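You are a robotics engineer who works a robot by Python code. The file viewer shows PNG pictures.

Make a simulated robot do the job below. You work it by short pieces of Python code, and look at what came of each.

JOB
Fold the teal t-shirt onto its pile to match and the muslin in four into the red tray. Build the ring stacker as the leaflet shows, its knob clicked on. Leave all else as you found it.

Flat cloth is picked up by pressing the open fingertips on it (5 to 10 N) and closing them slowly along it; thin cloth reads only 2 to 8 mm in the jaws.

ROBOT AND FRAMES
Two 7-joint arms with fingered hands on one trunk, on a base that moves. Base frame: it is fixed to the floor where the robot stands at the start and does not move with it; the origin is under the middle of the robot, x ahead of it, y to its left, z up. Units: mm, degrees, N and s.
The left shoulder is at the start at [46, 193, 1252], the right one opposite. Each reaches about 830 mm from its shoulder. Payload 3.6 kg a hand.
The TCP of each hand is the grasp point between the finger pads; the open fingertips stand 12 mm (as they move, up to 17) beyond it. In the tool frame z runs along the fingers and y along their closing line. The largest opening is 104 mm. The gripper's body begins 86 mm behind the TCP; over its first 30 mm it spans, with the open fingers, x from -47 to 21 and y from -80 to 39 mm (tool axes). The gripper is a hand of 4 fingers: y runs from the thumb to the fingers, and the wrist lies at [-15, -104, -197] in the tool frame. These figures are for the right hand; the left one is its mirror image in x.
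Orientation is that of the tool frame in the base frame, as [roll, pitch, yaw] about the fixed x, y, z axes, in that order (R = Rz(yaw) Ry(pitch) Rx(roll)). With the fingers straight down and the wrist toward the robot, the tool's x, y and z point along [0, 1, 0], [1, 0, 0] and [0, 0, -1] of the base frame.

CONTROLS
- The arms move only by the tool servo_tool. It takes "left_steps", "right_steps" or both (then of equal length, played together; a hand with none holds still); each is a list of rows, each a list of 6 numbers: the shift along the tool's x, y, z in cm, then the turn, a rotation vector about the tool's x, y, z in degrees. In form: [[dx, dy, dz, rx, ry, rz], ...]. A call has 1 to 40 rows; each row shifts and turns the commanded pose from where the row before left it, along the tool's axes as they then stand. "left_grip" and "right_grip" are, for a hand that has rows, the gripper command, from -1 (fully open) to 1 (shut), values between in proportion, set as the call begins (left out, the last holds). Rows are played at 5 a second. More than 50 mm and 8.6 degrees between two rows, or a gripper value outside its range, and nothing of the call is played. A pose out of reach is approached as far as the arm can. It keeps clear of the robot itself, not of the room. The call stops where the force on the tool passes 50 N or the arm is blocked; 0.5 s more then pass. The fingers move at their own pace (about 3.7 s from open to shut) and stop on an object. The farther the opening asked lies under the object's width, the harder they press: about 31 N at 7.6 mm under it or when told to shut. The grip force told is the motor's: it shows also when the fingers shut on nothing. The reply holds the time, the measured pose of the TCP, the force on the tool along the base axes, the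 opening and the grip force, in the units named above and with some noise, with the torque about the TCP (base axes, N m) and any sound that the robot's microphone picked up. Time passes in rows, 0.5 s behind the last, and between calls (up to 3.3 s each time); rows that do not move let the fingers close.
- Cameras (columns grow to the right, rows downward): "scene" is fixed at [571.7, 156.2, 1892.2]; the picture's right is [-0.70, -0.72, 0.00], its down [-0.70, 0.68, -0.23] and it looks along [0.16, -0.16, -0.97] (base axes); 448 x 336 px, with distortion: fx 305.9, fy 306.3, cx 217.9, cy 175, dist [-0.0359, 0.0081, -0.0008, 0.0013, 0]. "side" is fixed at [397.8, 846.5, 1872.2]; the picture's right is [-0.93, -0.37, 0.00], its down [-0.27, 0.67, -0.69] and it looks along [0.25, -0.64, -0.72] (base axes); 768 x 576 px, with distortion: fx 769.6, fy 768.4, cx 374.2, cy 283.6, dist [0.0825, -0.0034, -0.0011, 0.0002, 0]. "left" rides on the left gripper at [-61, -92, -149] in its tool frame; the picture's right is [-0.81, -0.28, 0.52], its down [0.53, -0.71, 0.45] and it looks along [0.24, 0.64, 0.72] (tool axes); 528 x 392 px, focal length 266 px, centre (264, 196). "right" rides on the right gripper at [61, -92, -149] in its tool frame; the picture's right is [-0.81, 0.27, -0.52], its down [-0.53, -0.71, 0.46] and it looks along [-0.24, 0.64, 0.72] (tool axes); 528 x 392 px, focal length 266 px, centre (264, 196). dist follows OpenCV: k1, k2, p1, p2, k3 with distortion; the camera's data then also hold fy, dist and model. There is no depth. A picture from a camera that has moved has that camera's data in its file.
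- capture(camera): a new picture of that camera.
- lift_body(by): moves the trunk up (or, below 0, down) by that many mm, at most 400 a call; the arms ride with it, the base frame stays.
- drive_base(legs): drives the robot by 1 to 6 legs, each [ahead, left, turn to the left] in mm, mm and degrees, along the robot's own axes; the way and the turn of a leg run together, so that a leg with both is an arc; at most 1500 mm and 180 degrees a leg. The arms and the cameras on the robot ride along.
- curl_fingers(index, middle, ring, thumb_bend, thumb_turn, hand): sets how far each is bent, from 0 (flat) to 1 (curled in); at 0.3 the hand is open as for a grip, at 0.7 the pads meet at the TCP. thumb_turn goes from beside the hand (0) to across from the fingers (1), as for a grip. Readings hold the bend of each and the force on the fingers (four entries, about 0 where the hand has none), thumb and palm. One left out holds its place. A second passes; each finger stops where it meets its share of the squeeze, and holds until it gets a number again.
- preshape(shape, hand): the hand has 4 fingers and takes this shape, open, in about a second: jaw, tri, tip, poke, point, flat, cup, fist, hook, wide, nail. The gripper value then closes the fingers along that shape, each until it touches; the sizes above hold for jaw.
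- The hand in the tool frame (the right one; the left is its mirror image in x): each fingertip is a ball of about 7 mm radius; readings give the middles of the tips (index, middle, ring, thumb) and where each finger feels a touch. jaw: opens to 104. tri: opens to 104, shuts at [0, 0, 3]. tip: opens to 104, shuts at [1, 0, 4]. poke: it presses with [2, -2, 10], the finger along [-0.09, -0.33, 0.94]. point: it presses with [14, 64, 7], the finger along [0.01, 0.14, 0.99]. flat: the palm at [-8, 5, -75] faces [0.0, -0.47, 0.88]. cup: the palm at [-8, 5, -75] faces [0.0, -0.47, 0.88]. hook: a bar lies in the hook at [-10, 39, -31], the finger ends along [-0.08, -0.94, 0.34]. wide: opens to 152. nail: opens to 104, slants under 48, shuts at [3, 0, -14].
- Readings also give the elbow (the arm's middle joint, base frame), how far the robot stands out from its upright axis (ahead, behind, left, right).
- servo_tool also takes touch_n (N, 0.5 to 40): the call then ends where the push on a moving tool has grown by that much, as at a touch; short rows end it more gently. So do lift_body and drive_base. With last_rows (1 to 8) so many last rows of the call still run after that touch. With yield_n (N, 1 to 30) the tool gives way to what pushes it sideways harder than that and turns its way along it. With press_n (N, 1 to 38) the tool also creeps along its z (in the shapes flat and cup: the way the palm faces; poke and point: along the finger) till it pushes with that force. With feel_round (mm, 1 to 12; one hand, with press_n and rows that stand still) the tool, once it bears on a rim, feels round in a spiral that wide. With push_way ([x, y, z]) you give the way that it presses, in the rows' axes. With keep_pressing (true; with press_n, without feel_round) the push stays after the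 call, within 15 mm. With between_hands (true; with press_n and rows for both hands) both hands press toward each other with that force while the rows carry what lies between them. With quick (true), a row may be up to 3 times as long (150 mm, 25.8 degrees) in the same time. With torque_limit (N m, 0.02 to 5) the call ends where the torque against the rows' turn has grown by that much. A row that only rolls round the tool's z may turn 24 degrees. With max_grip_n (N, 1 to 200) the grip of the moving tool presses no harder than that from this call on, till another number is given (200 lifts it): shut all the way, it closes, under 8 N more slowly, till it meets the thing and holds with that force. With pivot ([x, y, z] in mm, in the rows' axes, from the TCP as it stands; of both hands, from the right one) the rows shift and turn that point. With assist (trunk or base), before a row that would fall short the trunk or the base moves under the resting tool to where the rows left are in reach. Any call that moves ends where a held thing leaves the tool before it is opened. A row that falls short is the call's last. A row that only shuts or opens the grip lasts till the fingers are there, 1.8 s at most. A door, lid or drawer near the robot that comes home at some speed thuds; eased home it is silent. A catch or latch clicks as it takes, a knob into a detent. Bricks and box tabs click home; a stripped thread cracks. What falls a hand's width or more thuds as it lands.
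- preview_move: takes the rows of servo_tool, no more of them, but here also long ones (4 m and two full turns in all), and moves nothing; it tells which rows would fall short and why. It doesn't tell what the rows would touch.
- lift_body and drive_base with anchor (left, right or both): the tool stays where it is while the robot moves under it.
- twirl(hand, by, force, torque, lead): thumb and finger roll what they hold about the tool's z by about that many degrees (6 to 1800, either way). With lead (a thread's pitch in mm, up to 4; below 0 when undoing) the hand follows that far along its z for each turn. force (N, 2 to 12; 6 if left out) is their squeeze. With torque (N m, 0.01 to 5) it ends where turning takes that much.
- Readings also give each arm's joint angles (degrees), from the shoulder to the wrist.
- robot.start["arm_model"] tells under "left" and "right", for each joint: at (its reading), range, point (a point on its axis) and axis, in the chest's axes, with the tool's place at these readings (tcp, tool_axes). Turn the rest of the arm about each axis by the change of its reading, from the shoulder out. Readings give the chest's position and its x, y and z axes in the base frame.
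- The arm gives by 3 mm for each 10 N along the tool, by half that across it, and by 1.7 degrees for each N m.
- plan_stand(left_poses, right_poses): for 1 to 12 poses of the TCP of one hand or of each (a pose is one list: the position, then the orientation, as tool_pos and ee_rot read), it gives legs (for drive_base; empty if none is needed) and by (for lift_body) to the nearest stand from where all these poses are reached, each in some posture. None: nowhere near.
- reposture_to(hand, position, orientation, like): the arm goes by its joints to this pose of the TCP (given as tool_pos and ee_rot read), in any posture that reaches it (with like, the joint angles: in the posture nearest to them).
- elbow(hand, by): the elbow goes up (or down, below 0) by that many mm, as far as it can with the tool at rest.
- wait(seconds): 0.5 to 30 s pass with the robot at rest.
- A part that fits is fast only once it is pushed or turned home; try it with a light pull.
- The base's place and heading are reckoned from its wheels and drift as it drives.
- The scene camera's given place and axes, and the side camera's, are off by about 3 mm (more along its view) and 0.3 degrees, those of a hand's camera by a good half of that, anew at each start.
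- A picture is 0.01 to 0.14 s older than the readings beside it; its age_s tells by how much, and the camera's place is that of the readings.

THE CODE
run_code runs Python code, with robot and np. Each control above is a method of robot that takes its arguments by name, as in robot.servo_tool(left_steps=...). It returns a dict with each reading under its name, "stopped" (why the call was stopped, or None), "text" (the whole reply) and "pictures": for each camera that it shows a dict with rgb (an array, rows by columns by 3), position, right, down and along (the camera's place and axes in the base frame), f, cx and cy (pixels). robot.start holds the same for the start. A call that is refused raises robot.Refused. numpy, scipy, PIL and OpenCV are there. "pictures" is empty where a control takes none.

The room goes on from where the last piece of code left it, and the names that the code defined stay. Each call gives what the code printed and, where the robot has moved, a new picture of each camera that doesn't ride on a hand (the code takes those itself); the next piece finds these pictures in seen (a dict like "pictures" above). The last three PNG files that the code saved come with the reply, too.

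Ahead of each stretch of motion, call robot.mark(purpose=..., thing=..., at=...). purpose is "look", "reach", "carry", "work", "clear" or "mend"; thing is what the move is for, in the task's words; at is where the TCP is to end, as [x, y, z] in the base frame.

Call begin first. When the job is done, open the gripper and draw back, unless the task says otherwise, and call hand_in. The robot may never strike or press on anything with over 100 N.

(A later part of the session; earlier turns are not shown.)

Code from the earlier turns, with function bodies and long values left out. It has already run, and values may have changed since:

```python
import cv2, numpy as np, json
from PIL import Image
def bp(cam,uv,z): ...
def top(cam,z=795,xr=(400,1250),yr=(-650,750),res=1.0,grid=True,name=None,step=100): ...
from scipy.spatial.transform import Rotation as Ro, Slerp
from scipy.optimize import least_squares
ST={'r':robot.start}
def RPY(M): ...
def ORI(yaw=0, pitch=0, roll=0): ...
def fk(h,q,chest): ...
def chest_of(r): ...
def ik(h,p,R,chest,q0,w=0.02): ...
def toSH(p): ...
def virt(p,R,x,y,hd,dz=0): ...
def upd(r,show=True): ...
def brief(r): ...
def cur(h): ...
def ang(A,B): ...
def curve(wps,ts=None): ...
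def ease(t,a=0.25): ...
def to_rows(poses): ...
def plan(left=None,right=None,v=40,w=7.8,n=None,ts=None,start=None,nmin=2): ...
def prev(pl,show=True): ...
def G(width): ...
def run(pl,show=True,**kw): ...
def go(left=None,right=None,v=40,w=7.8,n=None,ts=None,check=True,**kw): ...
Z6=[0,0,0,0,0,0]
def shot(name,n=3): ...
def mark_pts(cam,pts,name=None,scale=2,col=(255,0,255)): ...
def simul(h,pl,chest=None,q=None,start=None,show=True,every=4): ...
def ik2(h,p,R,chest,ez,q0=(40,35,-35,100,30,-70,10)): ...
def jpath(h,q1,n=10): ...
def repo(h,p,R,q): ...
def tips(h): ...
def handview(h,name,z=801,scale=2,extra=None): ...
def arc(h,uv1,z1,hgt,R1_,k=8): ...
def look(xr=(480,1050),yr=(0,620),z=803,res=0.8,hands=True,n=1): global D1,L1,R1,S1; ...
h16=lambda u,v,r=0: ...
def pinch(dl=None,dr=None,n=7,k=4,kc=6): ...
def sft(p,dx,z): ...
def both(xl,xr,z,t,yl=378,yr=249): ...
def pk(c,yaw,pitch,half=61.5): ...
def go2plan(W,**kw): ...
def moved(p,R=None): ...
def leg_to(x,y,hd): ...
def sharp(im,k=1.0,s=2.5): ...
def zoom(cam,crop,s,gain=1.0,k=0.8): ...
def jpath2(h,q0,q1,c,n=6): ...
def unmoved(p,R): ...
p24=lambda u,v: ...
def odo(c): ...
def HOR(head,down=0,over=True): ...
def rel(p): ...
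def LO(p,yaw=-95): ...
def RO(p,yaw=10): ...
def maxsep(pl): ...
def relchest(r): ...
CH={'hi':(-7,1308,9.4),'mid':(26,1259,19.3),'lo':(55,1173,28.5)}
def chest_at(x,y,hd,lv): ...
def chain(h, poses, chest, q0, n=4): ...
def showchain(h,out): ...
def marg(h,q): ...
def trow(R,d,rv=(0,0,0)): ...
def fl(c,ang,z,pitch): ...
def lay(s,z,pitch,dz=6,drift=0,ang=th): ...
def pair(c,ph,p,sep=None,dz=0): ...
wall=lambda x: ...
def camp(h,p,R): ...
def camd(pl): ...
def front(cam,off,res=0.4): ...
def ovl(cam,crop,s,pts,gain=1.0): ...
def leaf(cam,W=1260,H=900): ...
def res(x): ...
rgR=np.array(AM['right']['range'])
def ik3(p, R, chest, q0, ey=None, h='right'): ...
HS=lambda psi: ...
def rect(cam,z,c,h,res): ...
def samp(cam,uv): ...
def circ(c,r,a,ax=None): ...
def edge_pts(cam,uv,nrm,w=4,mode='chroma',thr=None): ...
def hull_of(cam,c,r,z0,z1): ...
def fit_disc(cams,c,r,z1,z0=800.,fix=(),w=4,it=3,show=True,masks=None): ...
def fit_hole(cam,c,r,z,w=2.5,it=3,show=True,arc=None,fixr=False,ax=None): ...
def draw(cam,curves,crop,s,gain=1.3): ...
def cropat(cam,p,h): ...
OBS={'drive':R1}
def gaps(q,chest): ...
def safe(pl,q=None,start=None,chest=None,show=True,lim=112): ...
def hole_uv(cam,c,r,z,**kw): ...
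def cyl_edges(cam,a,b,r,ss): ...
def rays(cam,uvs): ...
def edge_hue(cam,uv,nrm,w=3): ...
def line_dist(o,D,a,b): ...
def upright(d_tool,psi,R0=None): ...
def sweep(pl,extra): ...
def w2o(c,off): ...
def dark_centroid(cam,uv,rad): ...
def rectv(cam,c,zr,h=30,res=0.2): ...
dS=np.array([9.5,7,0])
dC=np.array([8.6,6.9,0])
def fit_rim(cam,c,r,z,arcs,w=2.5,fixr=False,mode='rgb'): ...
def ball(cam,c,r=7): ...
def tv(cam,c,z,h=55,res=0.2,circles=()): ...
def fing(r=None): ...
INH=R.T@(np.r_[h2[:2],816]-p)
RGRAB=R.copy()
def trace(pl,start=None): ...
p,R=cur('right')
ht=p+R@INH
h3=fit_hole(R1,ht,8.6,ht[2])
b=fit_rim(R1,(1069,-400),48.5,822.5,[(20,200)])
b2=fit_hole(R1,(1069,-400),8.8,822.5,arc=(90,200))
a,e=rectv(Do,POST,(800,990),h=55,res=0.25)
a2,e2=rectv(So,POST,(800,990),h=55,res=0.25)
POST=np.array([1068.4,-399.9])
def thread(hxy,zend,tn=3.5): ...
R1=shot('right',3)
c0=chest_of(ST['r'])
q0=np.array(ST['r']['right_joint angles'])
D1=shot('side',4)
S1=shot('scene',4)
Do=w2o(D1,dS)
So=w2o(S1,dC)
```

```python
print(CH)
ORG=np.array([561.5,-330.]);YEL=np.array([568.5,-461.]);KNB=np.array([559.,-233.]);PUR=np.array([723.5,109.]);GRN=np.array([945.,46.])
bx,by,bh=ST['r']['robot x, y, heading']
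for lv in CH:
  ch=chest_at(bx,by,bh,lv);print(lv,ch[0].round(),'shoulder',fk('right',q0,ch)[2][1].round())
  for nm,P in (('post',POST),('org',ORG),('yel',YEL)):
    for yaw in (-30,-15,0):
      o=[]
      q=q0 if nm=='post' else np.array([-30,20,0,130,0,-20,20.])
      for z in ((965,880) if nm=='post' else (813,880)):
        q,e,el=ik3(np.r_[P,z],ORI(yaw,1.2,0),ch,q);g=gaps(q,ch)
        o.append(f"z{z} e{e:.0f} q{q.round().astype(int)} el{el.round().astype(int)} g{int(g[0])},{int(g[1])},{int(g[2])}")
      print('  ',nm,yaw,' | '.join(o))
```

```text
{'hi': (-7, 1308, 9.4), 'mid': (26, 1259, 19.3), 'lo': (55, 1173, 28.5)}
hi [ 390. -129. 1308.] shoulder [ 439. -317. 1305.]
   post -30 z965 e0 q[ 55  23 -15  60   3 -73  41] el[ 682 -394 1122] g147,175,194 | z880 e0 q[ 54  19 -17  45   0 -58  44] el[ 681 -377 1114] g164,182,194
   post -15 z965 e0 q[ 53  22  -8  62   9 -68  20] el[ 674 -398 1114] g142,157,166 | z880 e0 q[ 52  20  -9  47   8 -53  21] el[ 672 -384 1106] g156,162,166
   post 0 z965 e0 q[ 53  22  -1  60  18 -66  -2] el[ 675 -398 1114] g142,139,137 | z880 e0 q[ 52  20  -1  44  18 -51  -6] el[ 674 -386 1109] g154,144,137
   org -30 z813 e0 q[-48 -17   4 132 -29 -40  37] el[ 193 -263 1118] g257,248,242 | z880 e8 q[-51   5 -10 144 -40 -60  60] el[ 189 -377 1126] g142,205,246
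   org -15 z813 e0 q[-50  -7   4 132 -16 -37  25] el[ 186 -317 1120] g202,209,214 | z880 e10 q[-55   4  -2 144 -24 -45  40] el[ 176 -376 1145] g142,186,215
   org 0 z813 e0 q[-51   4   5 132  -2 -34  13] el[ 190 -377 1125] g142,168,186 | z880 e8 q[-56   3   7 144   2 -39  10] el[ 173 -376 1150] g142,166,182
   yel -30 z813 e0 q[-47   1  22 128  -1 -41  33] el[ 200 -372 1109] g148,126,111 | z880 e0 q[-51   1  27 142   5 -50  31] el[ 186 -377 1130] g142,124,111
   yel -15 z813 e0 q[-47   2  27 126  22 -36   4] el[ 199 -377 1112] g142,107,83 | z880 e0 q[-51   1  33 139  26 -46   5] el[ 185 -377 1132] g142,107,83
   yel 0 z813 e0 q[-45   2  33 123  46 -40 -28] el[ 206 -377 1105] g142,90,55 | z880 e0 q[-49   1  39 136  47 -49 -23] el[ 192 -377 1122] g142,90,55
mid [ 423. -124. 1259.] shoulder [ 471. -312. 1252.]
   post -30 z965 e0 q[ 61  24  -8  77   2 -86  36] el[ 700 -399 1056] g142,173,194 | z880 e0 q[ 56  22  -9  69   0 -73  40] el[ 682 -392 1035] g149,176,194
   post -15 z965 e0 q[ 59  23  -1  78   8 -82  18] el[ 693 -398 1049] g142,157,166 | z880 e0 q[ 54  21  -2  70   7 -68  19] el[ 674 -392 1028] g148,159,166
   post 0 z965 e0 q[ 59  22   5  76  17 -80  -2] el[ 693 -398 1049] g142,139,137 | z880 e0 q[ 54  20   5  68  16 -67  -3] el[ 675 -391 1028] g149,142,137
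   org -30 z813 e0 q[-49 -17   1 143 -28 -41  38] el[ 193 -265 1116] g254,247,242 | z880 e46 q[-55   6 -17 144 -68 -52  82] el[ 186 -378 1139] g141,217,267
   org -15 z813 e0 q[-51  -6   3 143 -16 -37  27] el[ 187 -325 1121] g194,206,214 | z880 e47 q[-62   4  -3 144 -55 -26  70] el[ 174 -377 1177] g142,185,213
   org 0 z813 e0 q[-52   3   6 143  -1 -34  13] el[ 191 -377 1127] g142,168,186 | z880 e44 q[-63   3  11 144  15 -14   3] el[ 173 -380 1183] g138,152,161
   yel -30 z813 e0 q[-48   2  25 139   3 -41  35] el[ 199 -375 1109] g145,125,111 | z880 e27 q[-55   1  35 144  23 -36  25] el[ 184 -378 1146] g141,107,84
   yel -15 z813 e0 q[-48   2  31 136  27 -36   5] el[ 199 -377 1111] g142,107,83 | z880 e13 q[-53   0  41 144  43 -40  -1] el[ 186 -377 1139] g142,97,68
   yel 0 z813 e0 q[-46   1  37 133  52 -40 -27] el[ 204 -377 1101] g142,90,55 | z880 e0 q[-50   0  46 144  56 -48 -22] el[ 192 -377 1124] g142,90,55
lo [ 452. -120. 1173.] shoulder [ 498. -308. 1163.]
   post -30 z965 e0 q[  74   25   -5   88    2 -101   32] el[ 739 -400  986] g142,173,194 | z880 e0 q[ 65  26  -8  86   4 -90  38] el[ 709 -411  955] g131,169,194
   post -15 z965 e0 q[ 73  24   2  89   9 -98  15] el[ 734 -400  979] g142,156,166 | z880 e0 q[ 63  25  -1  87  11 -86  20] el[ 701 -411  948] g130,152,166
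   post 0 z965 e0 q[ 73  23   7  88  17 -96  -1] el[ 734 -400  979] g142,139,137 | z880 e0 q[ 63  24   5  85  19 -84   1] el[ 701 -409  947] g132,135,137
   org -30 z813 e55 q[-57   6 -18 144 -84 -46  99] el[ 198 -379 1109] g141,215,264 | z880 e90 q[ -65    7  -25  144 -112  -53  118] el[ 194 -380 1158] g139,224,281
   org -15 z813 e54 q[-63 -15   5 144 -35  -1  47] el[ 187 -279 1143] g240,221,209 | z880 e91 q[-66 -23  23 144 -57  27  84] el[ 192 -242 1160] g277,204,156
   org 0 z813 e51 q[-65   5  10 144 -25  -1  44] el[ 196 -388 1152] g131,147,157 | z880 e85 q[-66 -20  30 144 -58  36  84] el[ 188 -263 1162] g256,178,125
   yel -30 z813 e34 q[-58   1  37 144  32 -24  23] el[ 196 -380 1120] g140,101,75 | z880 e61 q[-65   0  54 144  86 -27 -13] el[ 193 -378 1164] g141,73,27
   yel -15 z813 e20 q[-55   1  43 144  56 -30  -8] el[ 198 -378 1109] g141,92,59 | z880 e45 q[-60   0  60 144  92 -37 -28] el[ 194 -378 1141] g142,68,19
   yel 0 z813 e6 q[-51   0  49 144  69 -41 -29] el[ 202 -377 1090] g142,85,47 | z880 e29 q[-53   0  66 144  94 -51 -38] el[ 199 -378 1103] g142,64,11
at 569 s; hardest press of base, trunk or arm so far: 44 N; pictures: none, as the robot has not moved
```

```python
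p,R=cur('right')
robot.mark(purpose='clear',thing='red ring',at=[1068.4,-399.9,970.])
rows=[Z6]*3+[trow(R,[0,0,d]) for d in (4,10,14,12,6)]
r=run({'right_steps':rows},right_grip=-1.0);fing()
print([l for l in r['text'].split('\n') if 'sound' in l or 'heard' in l])
if not r['stopped'] and r['right_gripper_width']>90:
    r=upd(robot.lift_body(by=44));print(r['chest position'],r['trunk travel left (down, up)'])
R1=shot('right',3)
Image.fromarray(cv2.resize(R1['rgb'],None,fx=2,fy=2,interpolation=cv2.INTER_CUBIC)).save('h.png')
```

```text
t 572.2 stopped: None
  l [772.5, 335.2, 964.6] [158.2, 0.0, 113.6] F [-0.3, -1.3, 0.2] w 24.1 gf 0.1 q [-14, 74, 8, 124, 6, -46, 76] elb [343.0, 363.0, 1182.0]
  r [1068.5, -399.8, 924.9] [178.6, -0.1, 74.9] F [-0.3, -0.2, -0.4] w 98.6 gf 0.0 q [55, 29, -14, 72, 16, -71, 27] elb [678.0, -429.0, 1066.0]
  * right joints allow a turn about the tool's z of : [70.0, -70.0]
  * hardest press of base, trunk or arm so far : 44 N
  * stops so far : 1
tips [[9.1, 58.3, 3.4], [-9.0, 59.4, 3.6], [-24.8, -7.5, -56.1], [-0.4, -59.8, 1.6]] w 98.6 ff [0.0, 0.0, 0.0, 0.0, 0.1, 0.1] touch [[9.4, 42.2, 3.7], [-7.6, 42.2, 3.7], None, [0.2, -40.5, 3.1]]
[]
t 573.4 stopped: None
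  l [772.6, 334.7, 1007.7] [158.2, 0.0, 113.6] F [-0.1, -0.9, 0.6] w 24.1 gf 0.1 q [-4, 50, 7, 118, 17, -53, 40] elb [325.0, 299.0, 1112.0]
  r [1067.9, -400.2, 968.5] [178.7, -0.2, 75.2] F [-0.4, -0.1, -0.1] w 98.6 gf 0.1 q [52, 22, -7, 59, 9, -67, 20] elb [672.0, -395.0, 1124.0]
  * hardest press of base, trunk or arm so far : 44 N
  * stops so far : 1
[383.1, -131.2, 1313.8] [-533.0, 3.0]
at 573 s; hardest press of base, trunk or arm so far: 44 N; pictures: scene, side, h.png
```

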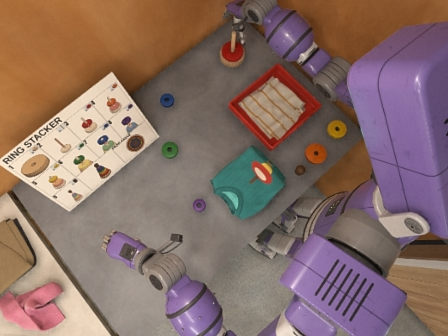

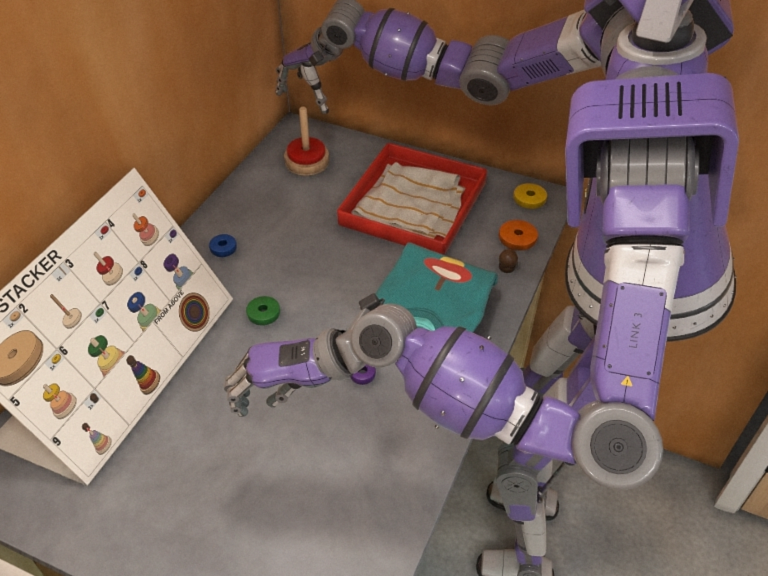

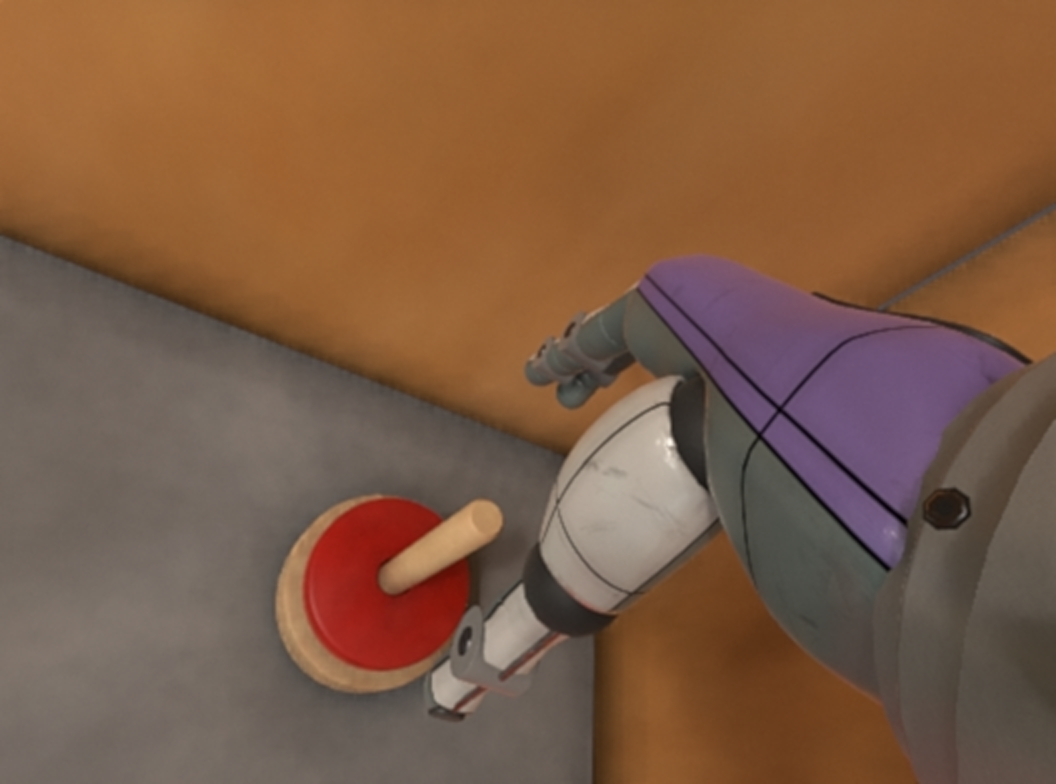

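```python
def post_top(cam,guess,z=943.):
    t=fit_rim(cam,guess,7.6,z,[(-100,20)],fixr=False)
    return t
def show_post(cam,c,z=943.):
    return tv(cam,c,z,h=20,res=0.08,circles=[(c[0],c[1],8)])
t=post_top(R1,POST);print('top',t.round(2))
b=fit_rim(R1,(1069,-400),50,822.5,[(60,170)],fixr=True);print('base',b.round(2))
a,e=rectv(R1,POST,(810,985),h=30,res=0.35)
Image.fromarray(np.hstack([show_post(R1,POST),a[:500]])).save('v.png')
p,R=cur('right');Rg=ORI(-15,1.2,0)
def trq(pl,q=None,start=None,chest=None):
    chest=chest or chest_of(ST['r']);q=np.array(q if q is not None else ST['r']['right_joint angles'],float);p,R=start or cur('right')
    for row in pl['right_steps']:
        p=p+R@np.array(row[:3])*10;R=R@Ro.from_rotvec(np.radians(row[3:])).as_matrix();q,e=ik('right',p,R,chest,q);g=gaps(q,chest)
        print(p.round(),'e',round(e,1),'q',q.round(),'el',g[3].round(),'g',np.round(g[:3]))
pl=plan(right=[(np.array([1010,-385,972.]),Rg),(np.array([800,-340,920.]),Rg),(np.array([640,-330,880.]),Rg),(np.r_[ORG+[12,0],858],Rg)],v=42)
trq(pl)
print(robot.preview_move(**pl)['text'])
```

```text
top [1068.54 -399.88    6.64]
base [1069.79 -399.97   50.  ]
[1063. -399.  969.] e 0.0 q [ 51.  22.  -7.  61.   9. -68.  20.] el [ 668. -396. 1120.] g [144. 157. 166.]
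[1049. -395.  970.] e 0.0 q [ 48.  22.  -7.  67.   9. -71.  21.] el [ 657. -400. 1109.] g [139. 158. 170.]
[1026. -389.  972.] e 0.0 q [ 43.  23.  -6.  76.   9. -75.  23.] el [ 639. -406. 1093.] g [133. 158. 175.]
[ 994. -381.  971.] e 0.0 q [ 37.  23.  -5.  86.   8. -79.  25.] el [ 615. -413. 1075.] g [125. 159. 182.]
[ 956. -371.  966.] e 0.0 q [ 29.  23.  -4.  97.   7. -83.  27.] el [ 585. -418. 1056.] g [118. 161. 190.]
[ 918. -362.  956.] e 0.0 q [ 22.  23.  -3. 105.   6. -85.  30.] el [ 552. -422. 1041.] g [113. 164. 198.]
[ 880. -353.  944.] e 0.0 q [ 15.  23.  -3. 113.   4. -86.  32.] el [ 517. -425. 1029.] g [109. 167. 205.]
[ 841. -345.  932.] e 0.0 q [  8.  22.  -3. 120.   2. -85.  34.] el [ 480. -427. 1021.] g [105. 169. 211.]
[ 802. -340.  921.] e 0.0 q [ -0.  21.  -3. 126.  -0. -84.  36.] el [ 441. -430. 1019.] g [100. 169. 215.]
[ 763. -337.  911.] e 0.0 q [ -8.  21.  -3. 131.  -3. -82.  37.] el [ 401. -433. 1021.] g [ 96. 168. 217.]
[ 724. -333.  902.] e 0.0 q [-16.  20.  -3. 136.  -7. -79.  39.] el [ 358. -435. 1030.] g [ 92. 168. 218.]
[ 685. -331.  892.] e 0.0 q [-25.  19.  -4. 139. -11. -75.  41.] el [ 315. -436. 1046.] g [ 89. 167. 219.]
[ 646. -330.  882.] e 0.0 q [-34.  18.  -5. 141. -16. -69.  44.] el [ 274. -436. 1068.] g [ 87. 166. 218.]
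[ 614. -330.  872.] e 0.0 q [-41.  16.  -5. 141. -20. -62.  46.] el [ 242. -434. 1091.] g [ 88. 165. 217.]
[ 592. -330.  864.] e 0.0 q [-46.  15.  -6. 141. -23. -58.  48.] el [ 222. -431. 1109.] g [ 90. 166. 216.]
[ 578. -330.  860.] e 0.0 q [-49.  14.  -6. 140. -25. -55.  49.] el [ 210. -428. 1120.] g [ 92. 166. 215.]
[ 574. -330.  858.] e 0.0 q [-50.  14.  -6. 140. -26. -54.  50.] el [ 207. -427. 1123.] g [ 93. 166. 215.]
every row is in reach
right fingertips at the last pose, as now bent (base frame): [[632.0, -336.0, 856.0], [629.0, -353.0, 855.0], [560.0, -351.0, 914.0], [516.0, -314.0, 855.0]]
at 573 s; hardest press of base, trunk or arm so far: 44 N; pictures: scene, side, v.png
```

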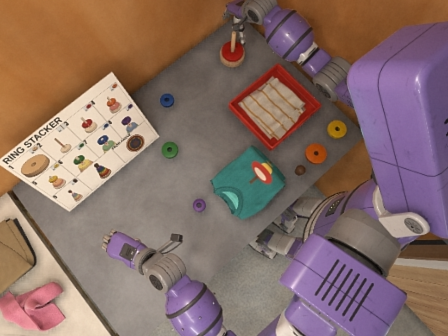

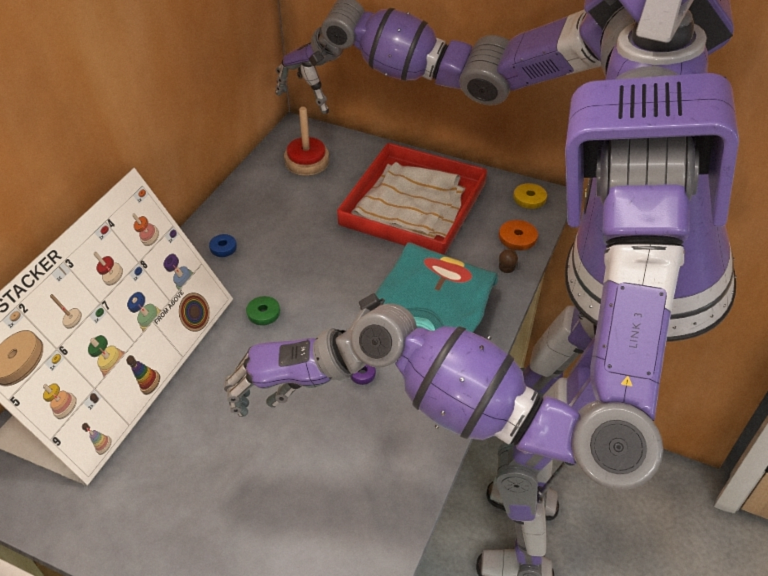

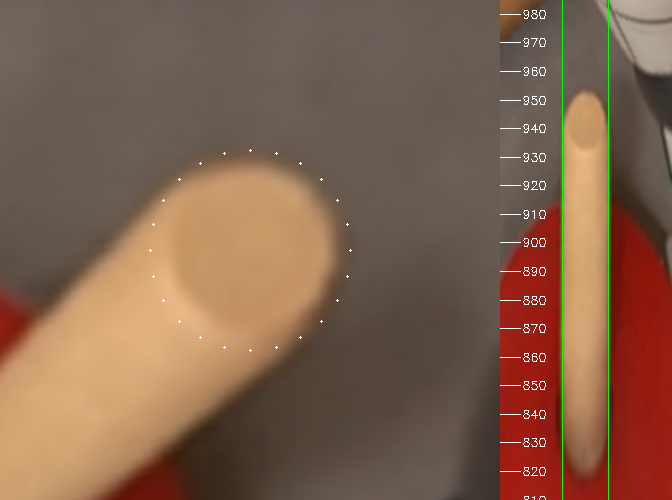

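```python
POST=np.array([1068.5,-399.9])
p,R=cur('right');q0=np.array(ST['r']['right_joint angles']);ch=chest_of(ST['r'])
def tuckq(q,dz):
    p,R,pts=fk('right',q,ch);z=pts[3][2]+dz
    def f(x):
        pp,RR,pt=fk('right',x,ch);return np.r_[pp-p,np.degrees(Ro.from_matrix(RR@R.T).as_rotvec())*3,pt[3][2]-z,0.002*(x-q)]
    x=least_squares(f,q).x;return x,fk('right',x,ch)[2][3]
for dz in (0,-8,-14,-20):
    qt,el=tuckq(q0,dz);print('tuck',dz,qt.round(),el.round())
    for yaw,ym in ((-15,-340),(-30,-320),(-45,-310)):
        Rg=ORI(yaw,1.2,0)
        pl=plan(right=[(np.array([1010,-382,972.]),ORI(-15+(yaw+15)*0.15,1.2,0)),(np.array([800,ym,920.]),ORI(-15+(yaw+15)*0.7,1.2,0)),(np.array([640,-325,880.]),Rg),(np.r_[ORG+[12,0],858],Rg)],v=42)
        print('  yaw',yaw,end=' ');safe(pl,q=qt)
```

```text
tuck 0 [ 52.  22.  -7.  59.   9. -67.  20.] [ 672. -395. 1124.]
  yaw -15 safe False gaps elbow/bulb/wrist [ 89. 158. 167.] lowest [1019. 1070. 1053.] margin 3.0 err 0.0 end q [-50.  15.  -6. 140. -26. -54.  51.] elbow [ 208. -431. 1123.]
  yaw -30 safe False gaps elbow/bulb/wrist [ 89. 158. 167.] lowest [1010. 1065. 1053.] margin 4.0 err 0.0 end q [-45.  16. -14. 140. -37. -68.  68.] elbow [ 226. -432. 1105.]
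  yaw -45 safe False gaps elbow/bulb/wrist [103. 158. 167.] lowest [1004. 1060. 1053.] margin 5.0 err 0.0 end q [-39.  15. -19. 138. -41. -82.  80.] elbow [ 243. -419. 1082.]
tuck -8 [ 52.  13.  10.  59.  -3. -67.   9.] [ 675. -355. 1116.]
  yaw -15 safe True gaps elbow/bulb/wrist [186. 174. 167.] lowest [ 998. 1063. 1053.] margin 3.0 err 0.0 end q [-50.  -8.   5. 140. -13. -46.  21.] elbow [ 183. -315. 1121.]
  yaw -30 safe True gaps elbow/bulb/wrist [186. 174. 167.] lowest [ 998. 1062. 1053.] margin 4.0 err 0.0 end q [-48. -10.  -1. 140. -31. -52.  42.] elbow [ 189. -302. 1114.]
  yaw -45 safe True gaps elbow/bulb/wrist [186. 175. 167.] lowest [1001. 1062. 1053.] margin 5.0 err 0.0 end q [-45. -11.  -6. 138. -43. -63.  58.] elbow [ 202. -292. 1101.]
tuck -14 [ 51.  12.  12.  61.  -5. -67.   8.] [ 672. -350. 1112.]
  yaw -15 safe True gaps elbow/bulb/wrist [191. 176. 167.] lowest [ 998. 1063. 1053.] margin 3.0 err 0.0 end q [-50. -11.   6. 140. -11. -45.  17.] elbow [ 184. -301. 1121.]
  yaw -30 safe True gaps elbow/bulb/wrist [191. 177. 167.] lowest [ 999. 1063. 1053.] margin 4.0 err 0.0 end q [-48. -13.   0. 140. -29. -51.  38.] elbow [ 190. -286. 1116.]
  yaw -45 safe True gaps elbow/bulb/wrist [191. 177. 167.] lowest [1003. 1063. 1053.] margin 5.0 err 0.0 end q [-45. -14.  -4. 138. -43. -61.  55.] elbow [ 201. -275. 1104.]
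tuck -20 [ 50.  11.  12.  62.  -5. -67.   8.] [ 669. -349. 1107.]
  yaw -15 safe True gaps elbow/bulb/wrist [191. 176. 167.] lowest [ 998. 1063. 1053.] margin 3.0 err 0.0 end q [-50. -11.   6. 140. -11. -45.  17.] elbow [ 184. -301. 1121.]
  yaw -30 safe True gaps elbow/bulb/wrist [192. 177. 167.] lowest [ 999. 1063. 1053.] margin 4.0 err 0.0 end q [-48. -13.   1. 140. -29. -51.  38.] elbow [ 190. -285. 1116.]
  yaw -45 safe True gaps elbow/bulb/wrist [192. 177. 167.] lowest [1003. 1063. 1053.] margin 5.0 err 0.0 end q [-45. -14.  -4. 138. -43. -61.  55.] elbow [ 201. -274. 1104.]
at 573 s; hardest press of base, trunk or arm so far: 44 N; pictures: none, as the robot has not moved
```

```python
robot.mark(purpose='reach',thing='orange ring',at=[561.5,-330.,812.5])
r=upd(robot.elbow(hand='right',by=-6))
Rg=ORI(-15,1.2,0)
pl=plan(right=[(np.array([1010,-382,972.]),Rg),(np.array([800,-340,920.]),Rg),(np.array([640,-330,880.]),Rg),(np.r_[ORG+[10,0],856],Rg)],v=44)
rows=pl['right_steps'];T=trace(pl);k=int(np.argmax(T[:,0]<730))+1
if safe(pl,lim=135) and prev(pl):
    pa={'right_steps':rows[:k]};safe(pa)
    r=run(pa)
    pb={'right_steps':rows[k:]}
    if not r['stopped'] and safe(pb,lim=125):
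        r=run(pb)
    R1=shot('right',3)
    Image.fromarray(cv2.resize(R1['rgb'],None,fx=2,fy=2,interpolation=cv2.INTER_CUBIC)).save('h.png')
```

```text
t 574.2 stopped: None
  l [772.6, 334.7, 1008.2] [158.2, 0.0, 113.6] F [-0.4, -0.9, 0.3] w 24.1 gf 0.1 q [-4, 50, 7, 118, 17, -53, 41] elb [325.0, 300.0, 1112.0]
  r [1068.0, -400.3, 968.6] [178.7, -0.2, 75.2] F [-0.8, -0.1, -0.4] w 98.6 gf 0.1 q [52, 20, -4, 59, 7, -67, 18] elb [672.0, -388.0, 1121.0]
  * hardest press of base, trunk or arm so far : 44 N
  * stops so far : 1
safe False gaps elbow/bulb/wrist [107. 160. 166.] lowest [1012. 1068. 1051.] margin 3.0 err 0.0 end q [-51.   9.  -4. 140. -24. -51.  45.] elbow [ 197. -405. 1124.]
at 574 s; hardest press of base, trunk or arm so far: 44 N; pictures: scene, side
```

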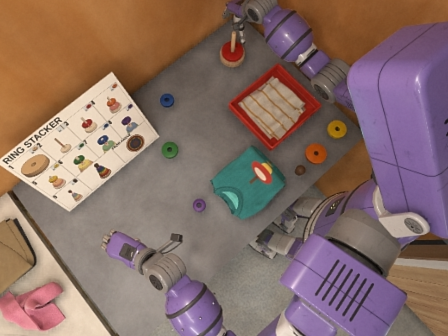

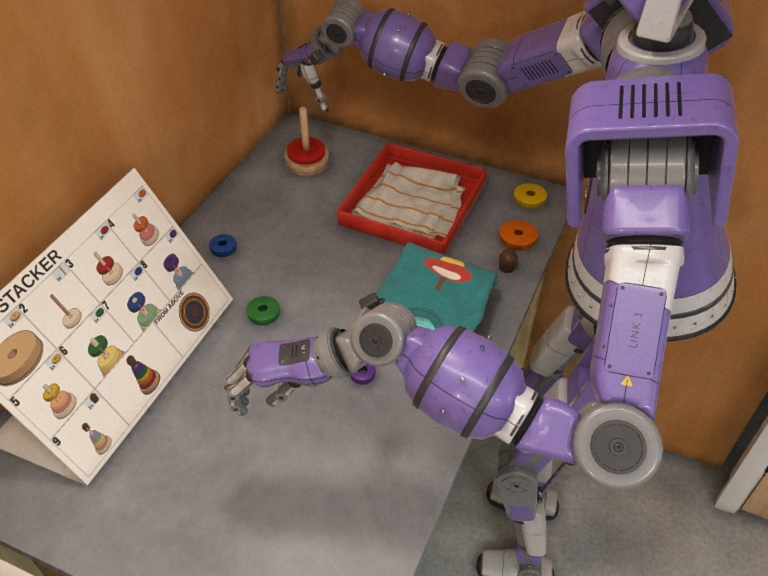

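```python
k=int(np.argmax(T[:,0]<815))+1
pa={'right_steps':rows[:k]};pb={'right_steps':rows[k:]}
if safe(pa,lim=110) and prev(pl):
    r=run(pa)
    if not r['stopped'] and safe(pb,lim=105):
        r=run(pb)
    R1=shot('right',3)
    Image.fromarray(cv2.resize(R1['rgb'],None,fx=2,fy=2,interpolation=cv2.INTER_CUBIC)).save('h.png')
```

```text
safe True gaps elbow/bulb/wrist [117. 160. 166.] lowest [1012. 1074. 1115.] margin 18.0 err 0.0 end q [ -0.  18.  -0. 126.  -2. -84.  32.] elbow [ 436. -413. 1012.]
rows 17 every row is in reach
t 576.5 stopped: None
  l [772.4, 334.9, 1008.5] [158.1, 0.0, 113.6] F [0.1, -0.7, 0.1] w 24.1 gf 0.1 q [-4, 50, 7, 118, 17, -53, 41] elb [324.0, 300.0, 1112.0]
  r [801.5, -340.2, 920.9] [178.5, 0.0, 75.1] F [-0.4, -0.1, -0.4] w 98.6 gf 0.2 q [0, 18, 0, 126, -2, -84, 32] elb [436.0, -413.0, 1012.0]
  * right joints allow a turn about the tool's z of : [50.0, -250.0]
  * hardest press of base, trunk or arm so far : 44 N
  * stops so far : 1
safe True gaps elbow/bulb/wrist [108. 173. 214.] lowest [1015. 1067. 1050.] margin 3.0 err 0.0 end q [-51.   9.  -4. 140. -25. -50.  45.] elbow [ 196. -404. 1124.]
t 578.6 stopped: None
  l [772.5, 335.1, 1008.6] [158.1, 0.0, 113.6] F [-0.1, -1.4, 0.1] w 24.1 gf 0.2 q [-4, 50, 7, 118, 17, -53, 41] elb [324.0, 300.0, 1112.0]
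  r [571.9, -328.9, 855.8] [178.7, -0.1, 75.1] F [-0.6, 0.0, -0.5] w 98.6 gf 0.0 q [-50, 13, -6, 140, -26, -53, 50] elb [205.0, -424.0, 1124.0]
  * right joints allow a turn about the tool's z of : [10.0, -80.0]
  * hardest press of base, trunk or arm so far : 44 N
  * stops so far : 1
at 579 s; hardest press of base, trunk or arm so far: 44 N; pictures: scene, side, h.png
```

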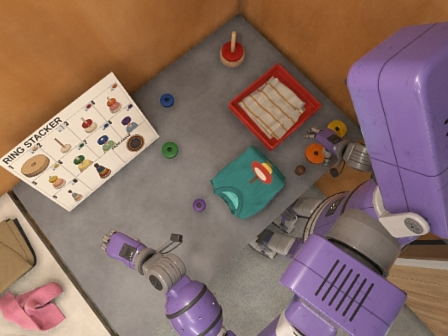

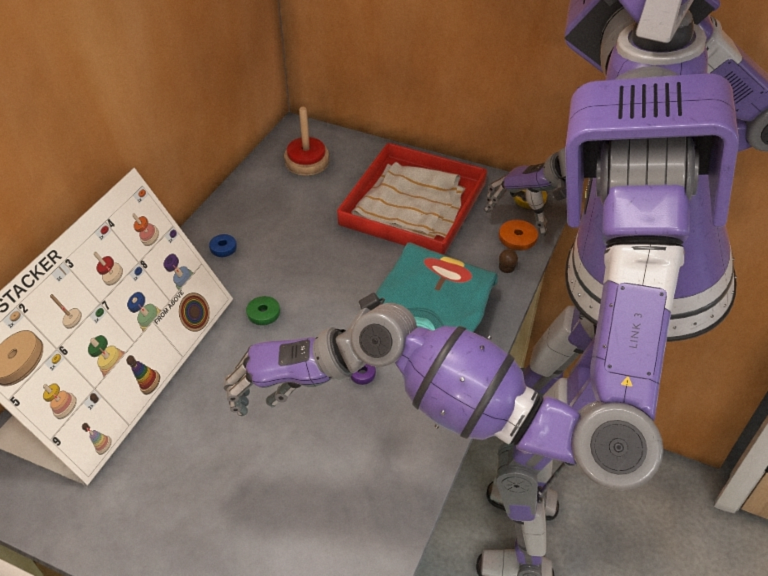

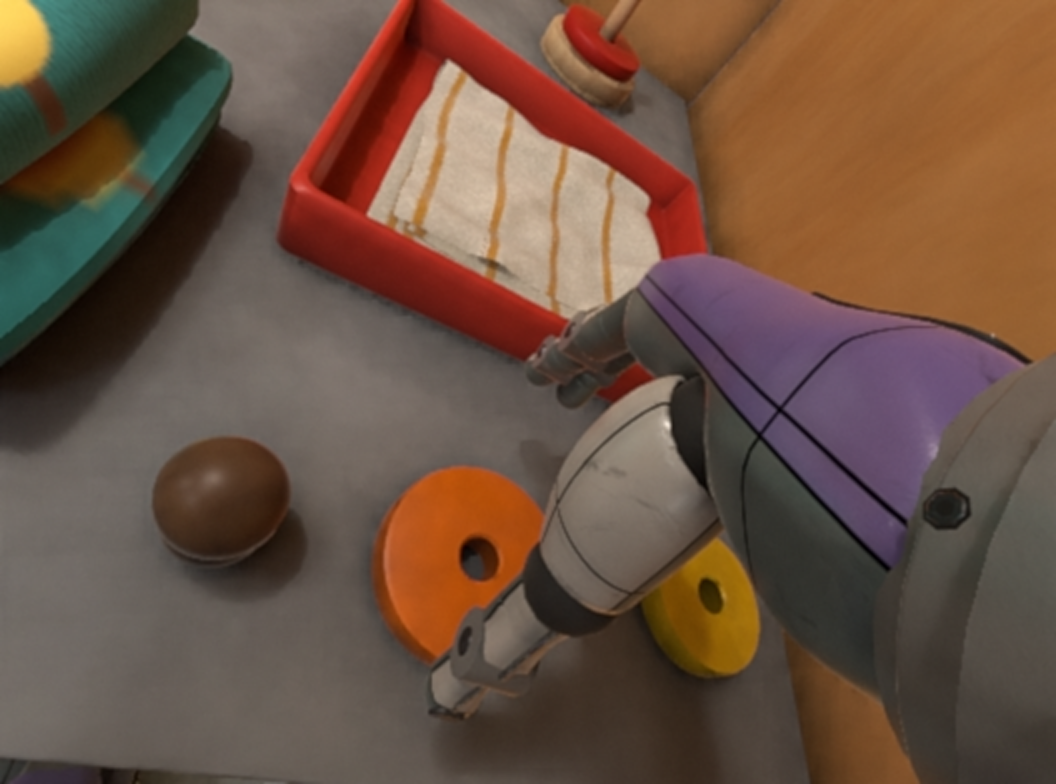

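```python
OBS['org_hover']=R1
ho=fit_hole(R1,bp(R1,np.array([239.,279.]),816)[:2],8.7,816);hy=fit_hole(R1,bp(R1,np.array([355.,297.]),816)[:2],8.7,816)
Image.fromarray(np.hstack([tv(R1,ho,816,circles=[ho,(ho[0],ho[1],39)]),tv(R1,hy,816,circles=[hy,(hy[0],hy[1],35.5)])])).save('t1.png')
ORG=ho[:2].copy();YEL=hy[:2].copy()
Image.fromarray(zoom(R1,(60,205,160,305),9,1.8,0.6)).save('z.png')
pl=plan(right=[(np.r_[ORG,832],Rg),(np.r_[ORG,813],Rg)],v=16);trq(pl)
```

```text
hole [ 561.26 -333.89    8.52] res 0.06
hole [ 569.34 -461.43    8.32] res 0.1
[ 567. -331.  849.] e 0.0 q [-51.  13.  -6. 139. -27. -51.  50.] el [ 202. -423. 1127.] g [ 97. 167. 213.]
[ 562. -334.  836.] e 0.0 q [-51.  13.  -5. 136. -28. -48.  52.] el [ 200. -421. 1129.] g [ 99. 166. 211.]
[ 561. -334.  821.] e 0.0 q [-50.  12.  -5. 133. -29. -46.  53.] el [ 202. -417. 1124.] g [103. 168. 211.]
[ 561. -334.  813.] e 0.0 q [-50.  12.  -5. 131. -29. -45.  53.] el [ 204. -415. 1121.] g [105. 168. 211.]
at 579 s; hardest press of base, trunk or arm so far: 44 N; pictures: t1.png, z.png
```

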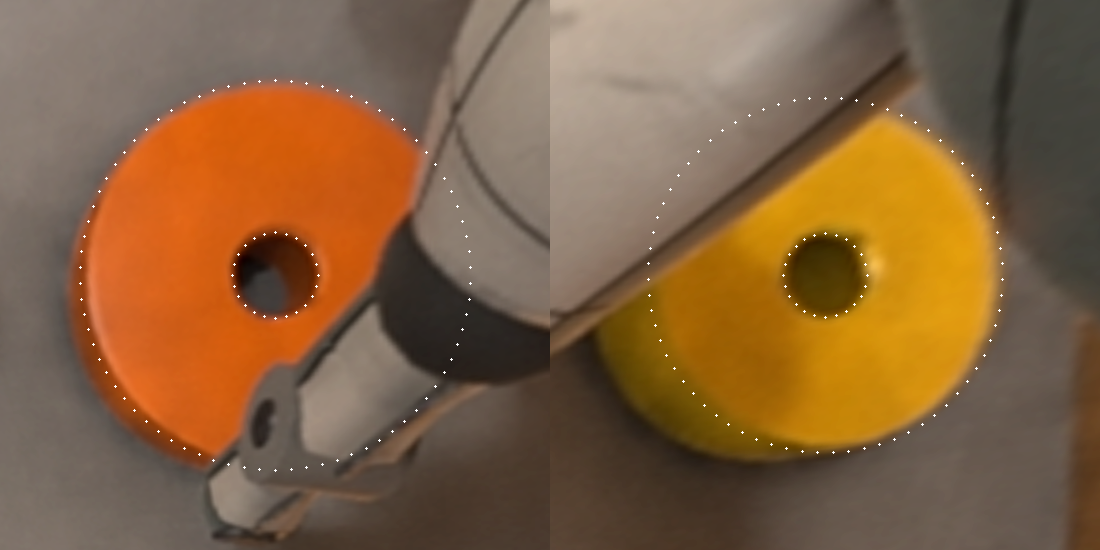

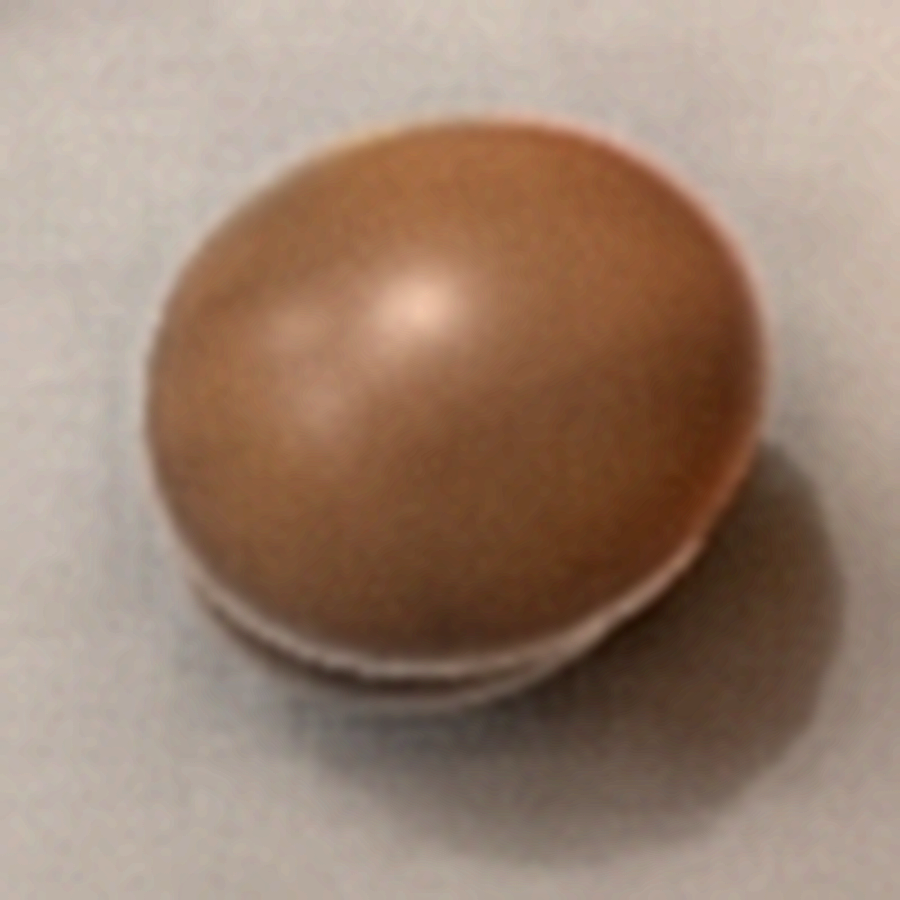

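```python
def grab(xy,Rg,z=813.,lim=92,nclose=6):
    global R1,INH,RGRAB
    pl=plan(right=[(np.r_[xy,z+19],Rg),(np.r_[xy,z],Rg)],v=16)
    if not(safe(pl,lim=lim) and prev(pl)): return
    r=run(pl);print(tips('right').round(1))
    if r['stopped'] or abs(r['right_wrist_force'][2])>4: return
    p,R=cur('right');d=np.r_[xy,z]-p
    r=robot.servo_tool(right_steps=[trow(R,d)]+[Z6]*(nclose-1),right_grip=1.0,max_grip_n=10);upd(r);fing()
    R1=shot('right',3);Image.fromarray(cv2.resize(R1['rgb'],None,fx=2,fy=2,interpolation=cv2.INTER_CUBIC)).save('h.png')
    h=fit_hole(R1,xy,8.6,816);p,R=cur('right');INH=R.T@(np.r_[h[:2],816]-p);RGRAB=R.copy();print('hole top in tool',INH.round(2))
    return r
r=grab(ORG,Rg);OBS['org_grab']=R1
```

```text
safe True gaps elbow/bulb/wrist [ 97. 166. 211.] lowest [1121. 1053. 1008.] margin 5.0 err 0.0 end q [-50.  12.  -5. 131. -29. -45.  53.] elbow [ 204. -415. 1121.]
rows 4 every row is in reach
t 579.7 stopped: None
  l [772.5, 335.1, 1008.4] [158.2, 0.0, 113.6] F [-0.1, -1.3, 0.1] w 24.1 gf 0.1 q [-4, 50, 7, 118, 17, -53, 41] elb [324.0, 300.0, 1112.0]
  r [561.3, -334.1, 812.6] [178.7, -0.1, 75.1] F [-0.5, -0.2, -0.3] w 98.6 gf 0.0 q [-50, 11, -5, 131, -29, -44, 53] elb [203.0, -414.0, 1121.0]
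  * right joints allow a turn about the tool's z of : [10.0, -80.0]
  * hardest press of base, trunk or arm so far : 44 N
  * stops so far : 1
[[ 620.  -340.3  810.5]
 [ 616.5 -358.1  810.3]
 [ 546.4 -355.9  868.5]
 [ 503.5 -319.1  809.6]]
t 582.3 stopped: None
  l [772.5, 335.1, 1008.4] [158.2, 0.0, 113.6] F [-0.1, -1.3, 0.0] w 24.1 gf 0.0 q [-4, 50, 7, 118, 17, -53, 41] elb [324.0, 300.0, 1112.0]
  r [561.1, -334.1, 813.5] [178.8, 0.0, 75.1] F [-0.5, -0.2, -0.3] w 69.5 gf 9.8 q [-50, 13, -6, 131, -30, -46, 55] elb [206.0, -422.0, 1122.0]
  * left_mean force : [-0.06, -1.23, 0.27]
  * right_mean force : [-0.6, -0.21, -0.16]
  * right_touch : [[8.4, 38.6, 3.6], [-9.7, 38.9, 3.9], None, [-0.6, -37.6, 3.6]]
  * right joints allow a turn about the tool's z of : [10.0, -80.0]
  * hardest press of base, trunk or arm so far : 44 N
  * stops so far : 1
tips [[8.6, 42.7, 3.8], [-9.4, 43.8, 4.9], [-25.4, -5.1, -65.0], [-0.2, -42.3, 3.6]] w 69.5 ff [4.9, 4.5, 0.0, 0.0, 9.3, 0.0] touch [[8.4, 38.6, 3.6], [-9.7, 38.9, 3.9], None, [-0.6, -37.6, 3.6]]
hole [ 561.28 -334.28    8.49] res 0.07
hole top in tool [-0.13  0.27 -2.49]
at 582 s; hardest press of base, trunk or arm so far: 44 N; pictures: scene, side, h.png
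```

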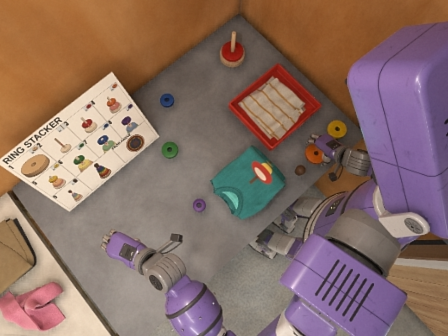

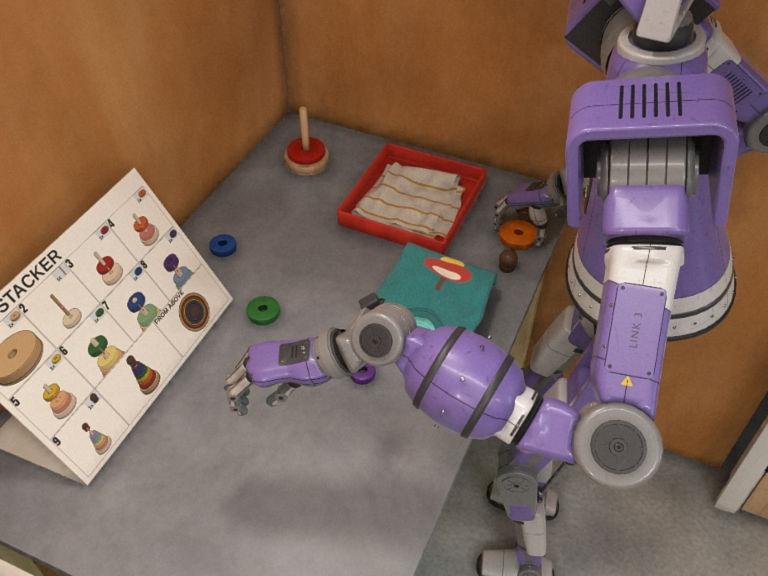

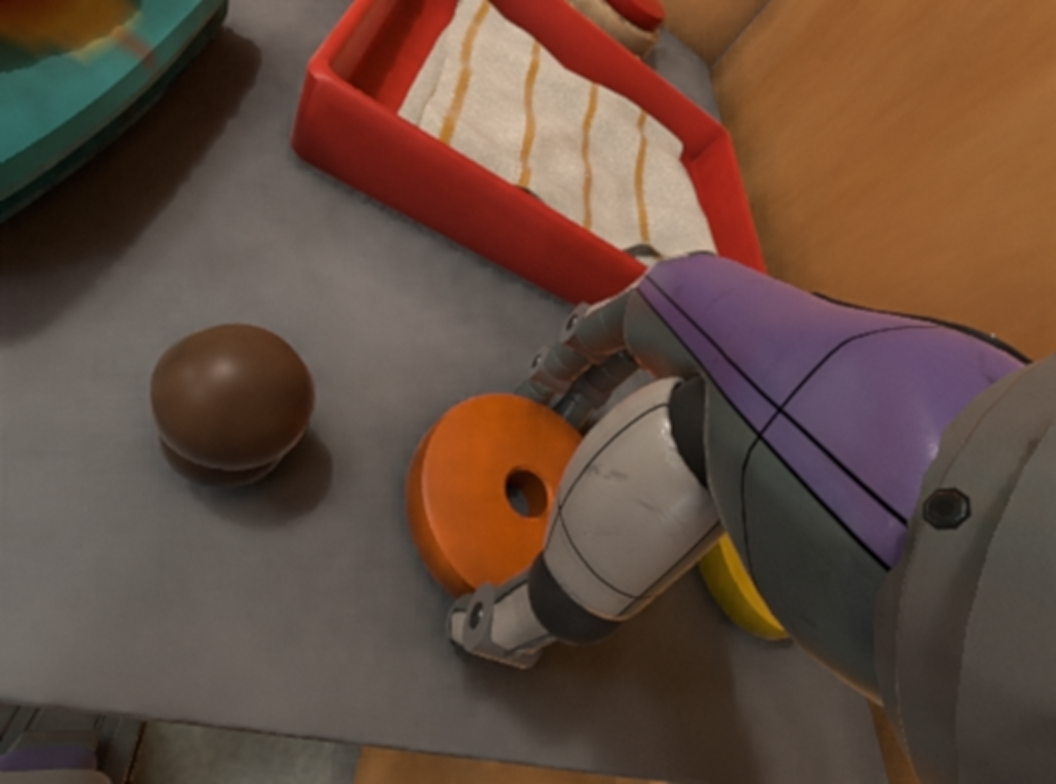

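```python
ch=chest_of(ST['r']);q0=np.array(ST['r']['right_joint angles']);p,R=cur('right')
pl=plan(right=[(p+[3,0,25],R),(np.array([590,-332,862.]),R),(np.array([800,-340,922.]),R),(np.array([1000,-380,974.]),R),(np.r_[POST,965],R)],v=44)
trq(pl)
def ikel(p,R,ch,q0,ey):
    def f(q):
        pp,RR,pts=fk('right',q,ch);return np.r_[pp-p,np.degrees(Ro.from_matrix(RR@R.T).as_rotvec())*3,0.2*(pts[3][1]-ey),0.002*(q-q0)]
    s=least_squares(f,np.clip(q0,rgR[:,0]+1,rgR[:,1]-1),bounds=(rgR[:,0],rgR[:,1]));return s.x,np.linalg.norm(s.fun[:6])
def jp2(qa,qb,ch,n=8):
    for s in np.linspace(0,1,n+1):
        pp,RR,pts=fk('right',qa+(qb-qa)*s,ch);print(round(s,2),pp.round(),np.round(RPY(RR)),'el',pts[3].round())
qa,e=ik('right',np.array([572,-333,850.]),R,ch,q0)
for P in ([700,-335,897.],[800,-340,925.]):
    qb,e=ikel(np.array(P),R,ch,np.array([-20,10,0,135,0,-80,30.]),-385);print(qb.round(),e);jp2(qa,qb,ch)
```

```text
[ 561. -334.  819.] e 0.0 q [-50.  13.  -6. 132. -30. -46.  54.] el [ 205. -424. 1123.] g [ 97. 165. 210.]
[ 563. -334.  833.] e 0.0 q [-51.  14.  -6. 135. -29. -48.  53.] el [ 204. -428. 1127.] g [ 93. 163. 210.]
[ 573. -333.  851.] e 0.0 q [-50.  15.  -6. 139. -26. -53.  52.] el [ 210. -433. 1123.] g [ 87. 162. 212.]
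[ 601. -332.  868.] e 0.0 q [-44.  17.  -6. 141. -22. -60.  48.] el [ 233. -439. 1103.] g [ 82. 161. 214.]
[ 637. -333.  882.] e 0.0 q [-36.  19.  -5. 142. -16. -68.  45.] el [ 267. -444. 1076.] g [ 79. 161. 215.]
[ 677. -334.  893.] e 0.0 q [-27.  20.  -4. 140. -11. -74.  43.] el [ 310. -445. 1052.] g [ 80. 161. 216.]
[ 719. -336.  903.] e 0.0 q [-17.  21.  -3. 137.  -6. -79.  40.] el [ 355. -443. 1034.] g [ 84. 163. 216.]
[ 761. -338.  912.] e 0.0 q [ -8.  22.  -3. 132.  -3. -82.  38.] el [ 400. -440. 1024.] g [ 89. 165. 215.]
[ 802. -340.  922.] e 0.0 q [  0.  22.  -3. 126.   0. -85.  37.] el [ 443. -435. 1020.] g [ 95. 167. 215.]
[ 841. -344.  935.] e 0.0 q [  8.  23.  -3. 120.   3. -86.  35.] el [ 483. -431. 1023.] g [101. 168. 212.]
[ 881. -351.  948.] e 0.0 q [ 16.  23.  -3. 113.   5. -86.  32.] el [ 521. -428. 1031.] g [106. 167. 207.]
[ 920. -360.  961.] e 0.0 q [ 23.  24.  -4. 106.   7. -86.  30.] el [ 556. -424. 1043.] g [112. 164. 200.]
[ 960. -370.  970.] e 0.0 q [ 31.  24.  -4.  96.   8. -83.  28.] el [ 589. -419. 1058.] g [118. 162. 192.]
[ 998. -380.  974.] e 0.0 q [ 38.  23.  -5.  86.   8. -79.  25.] el [ 619. -412. 1077.] g [126. 160. 184.]
[1029. -388.  972.] e 0.0 q [ 43.  23.  -6.  75.   9. -75.  23.] el [ 642. -405. 1094.] g [134. 159. 177.]
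[1051. -394.  969.] e 0.0 q [ 48.  22.  -7.  67.   9. -70.  21.] el [ 659. -400. 1109.] g [140. 159. 171.]
[1064. -399.  966.] e 0.0 q [ 51.  22.  -7.  61.   9. -67.  20.] el [ 669. -395. 1120.] g [145. 158. 167.]
[1068. -400.  965.] e 0.0 q [ 52.  22.  -7.  59.   9. -66.  20.] el [ 673. -394. 1124.] g [146. 158. 166.]
[-22.   9.   2. 138.  -9. -75.  28.] 2.423362798122842e-05
0.0 [ 572. -333.  850.] [179.  -0.  75.] el [ 209. -433. 1124.]
0.12 [ 590. -337.  853.] [178.   1.  74.] el [ 219. -427. 1109.]
0.25 [ 608. -339.  857.] [178.   1.  74.] el [ 231. -422. 1095.]
0.38 [ 624. -341.  861.] [178.   1.  74.] el [ 243. -416. 1081.]
0.5 [ 641. -341.  867.] [178.   1.  74.] el [ 256. -410. 1069.]
0.62 [ 656. -341.  873.] [178.   1.  74.] el [ 270. -404. 1057.]
0.75 [ 671. -340.  880.] [178.   1.  74.] el [ 285. -398. 1046.]
0.88 [ 686. -338.  888.] [179.   1.  74.] el [ 300. -391. 1036.]
1.0 [ 700. -335.  897.] [179.  -0.  75.] el [ 316. -385. 1028.]
[ -0.  12.   3. 127.  -4. -85.  25.] 4.034378130863068e-05
0.0 [ 572. -333.  850.] [179.  -0.  75.] el [ 209. -433. 1124.]
0.12 [ 602. -339.  849.] [178.   1.  74.] el [ 230. -428. 1099.]
0.25 [ 632. -344.  851.] [178.   2.  74.] el [ 253. -423. 1076.]
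0.38 [ 662. -347.  856.] [177.   2.  73.] el [ 279. -417. 1056.]
0.5 [ 692. -348.  864.] [177.   2.  73.] el [ 307. -411. 1039.]
0.62 [ 721. -348.  874.] [178.   2.  73.] el [ 337. -405. 1025.]
0.75 [ 748. -347.  888.] [178.   2.  73.] el [ 368. -398. 1015.]
0.88 [ 775. -344.  905.] [178.   1.  74.] el [ 400. -392. 1008.]
1.0 [ 800. -340.  925.] [179.  -0.  75.] el [ 432. -385. 1005.]
at 582 s; hardest press of base, trunk or arm so far: 44 N; pictures: none, as the robot has not moved
```

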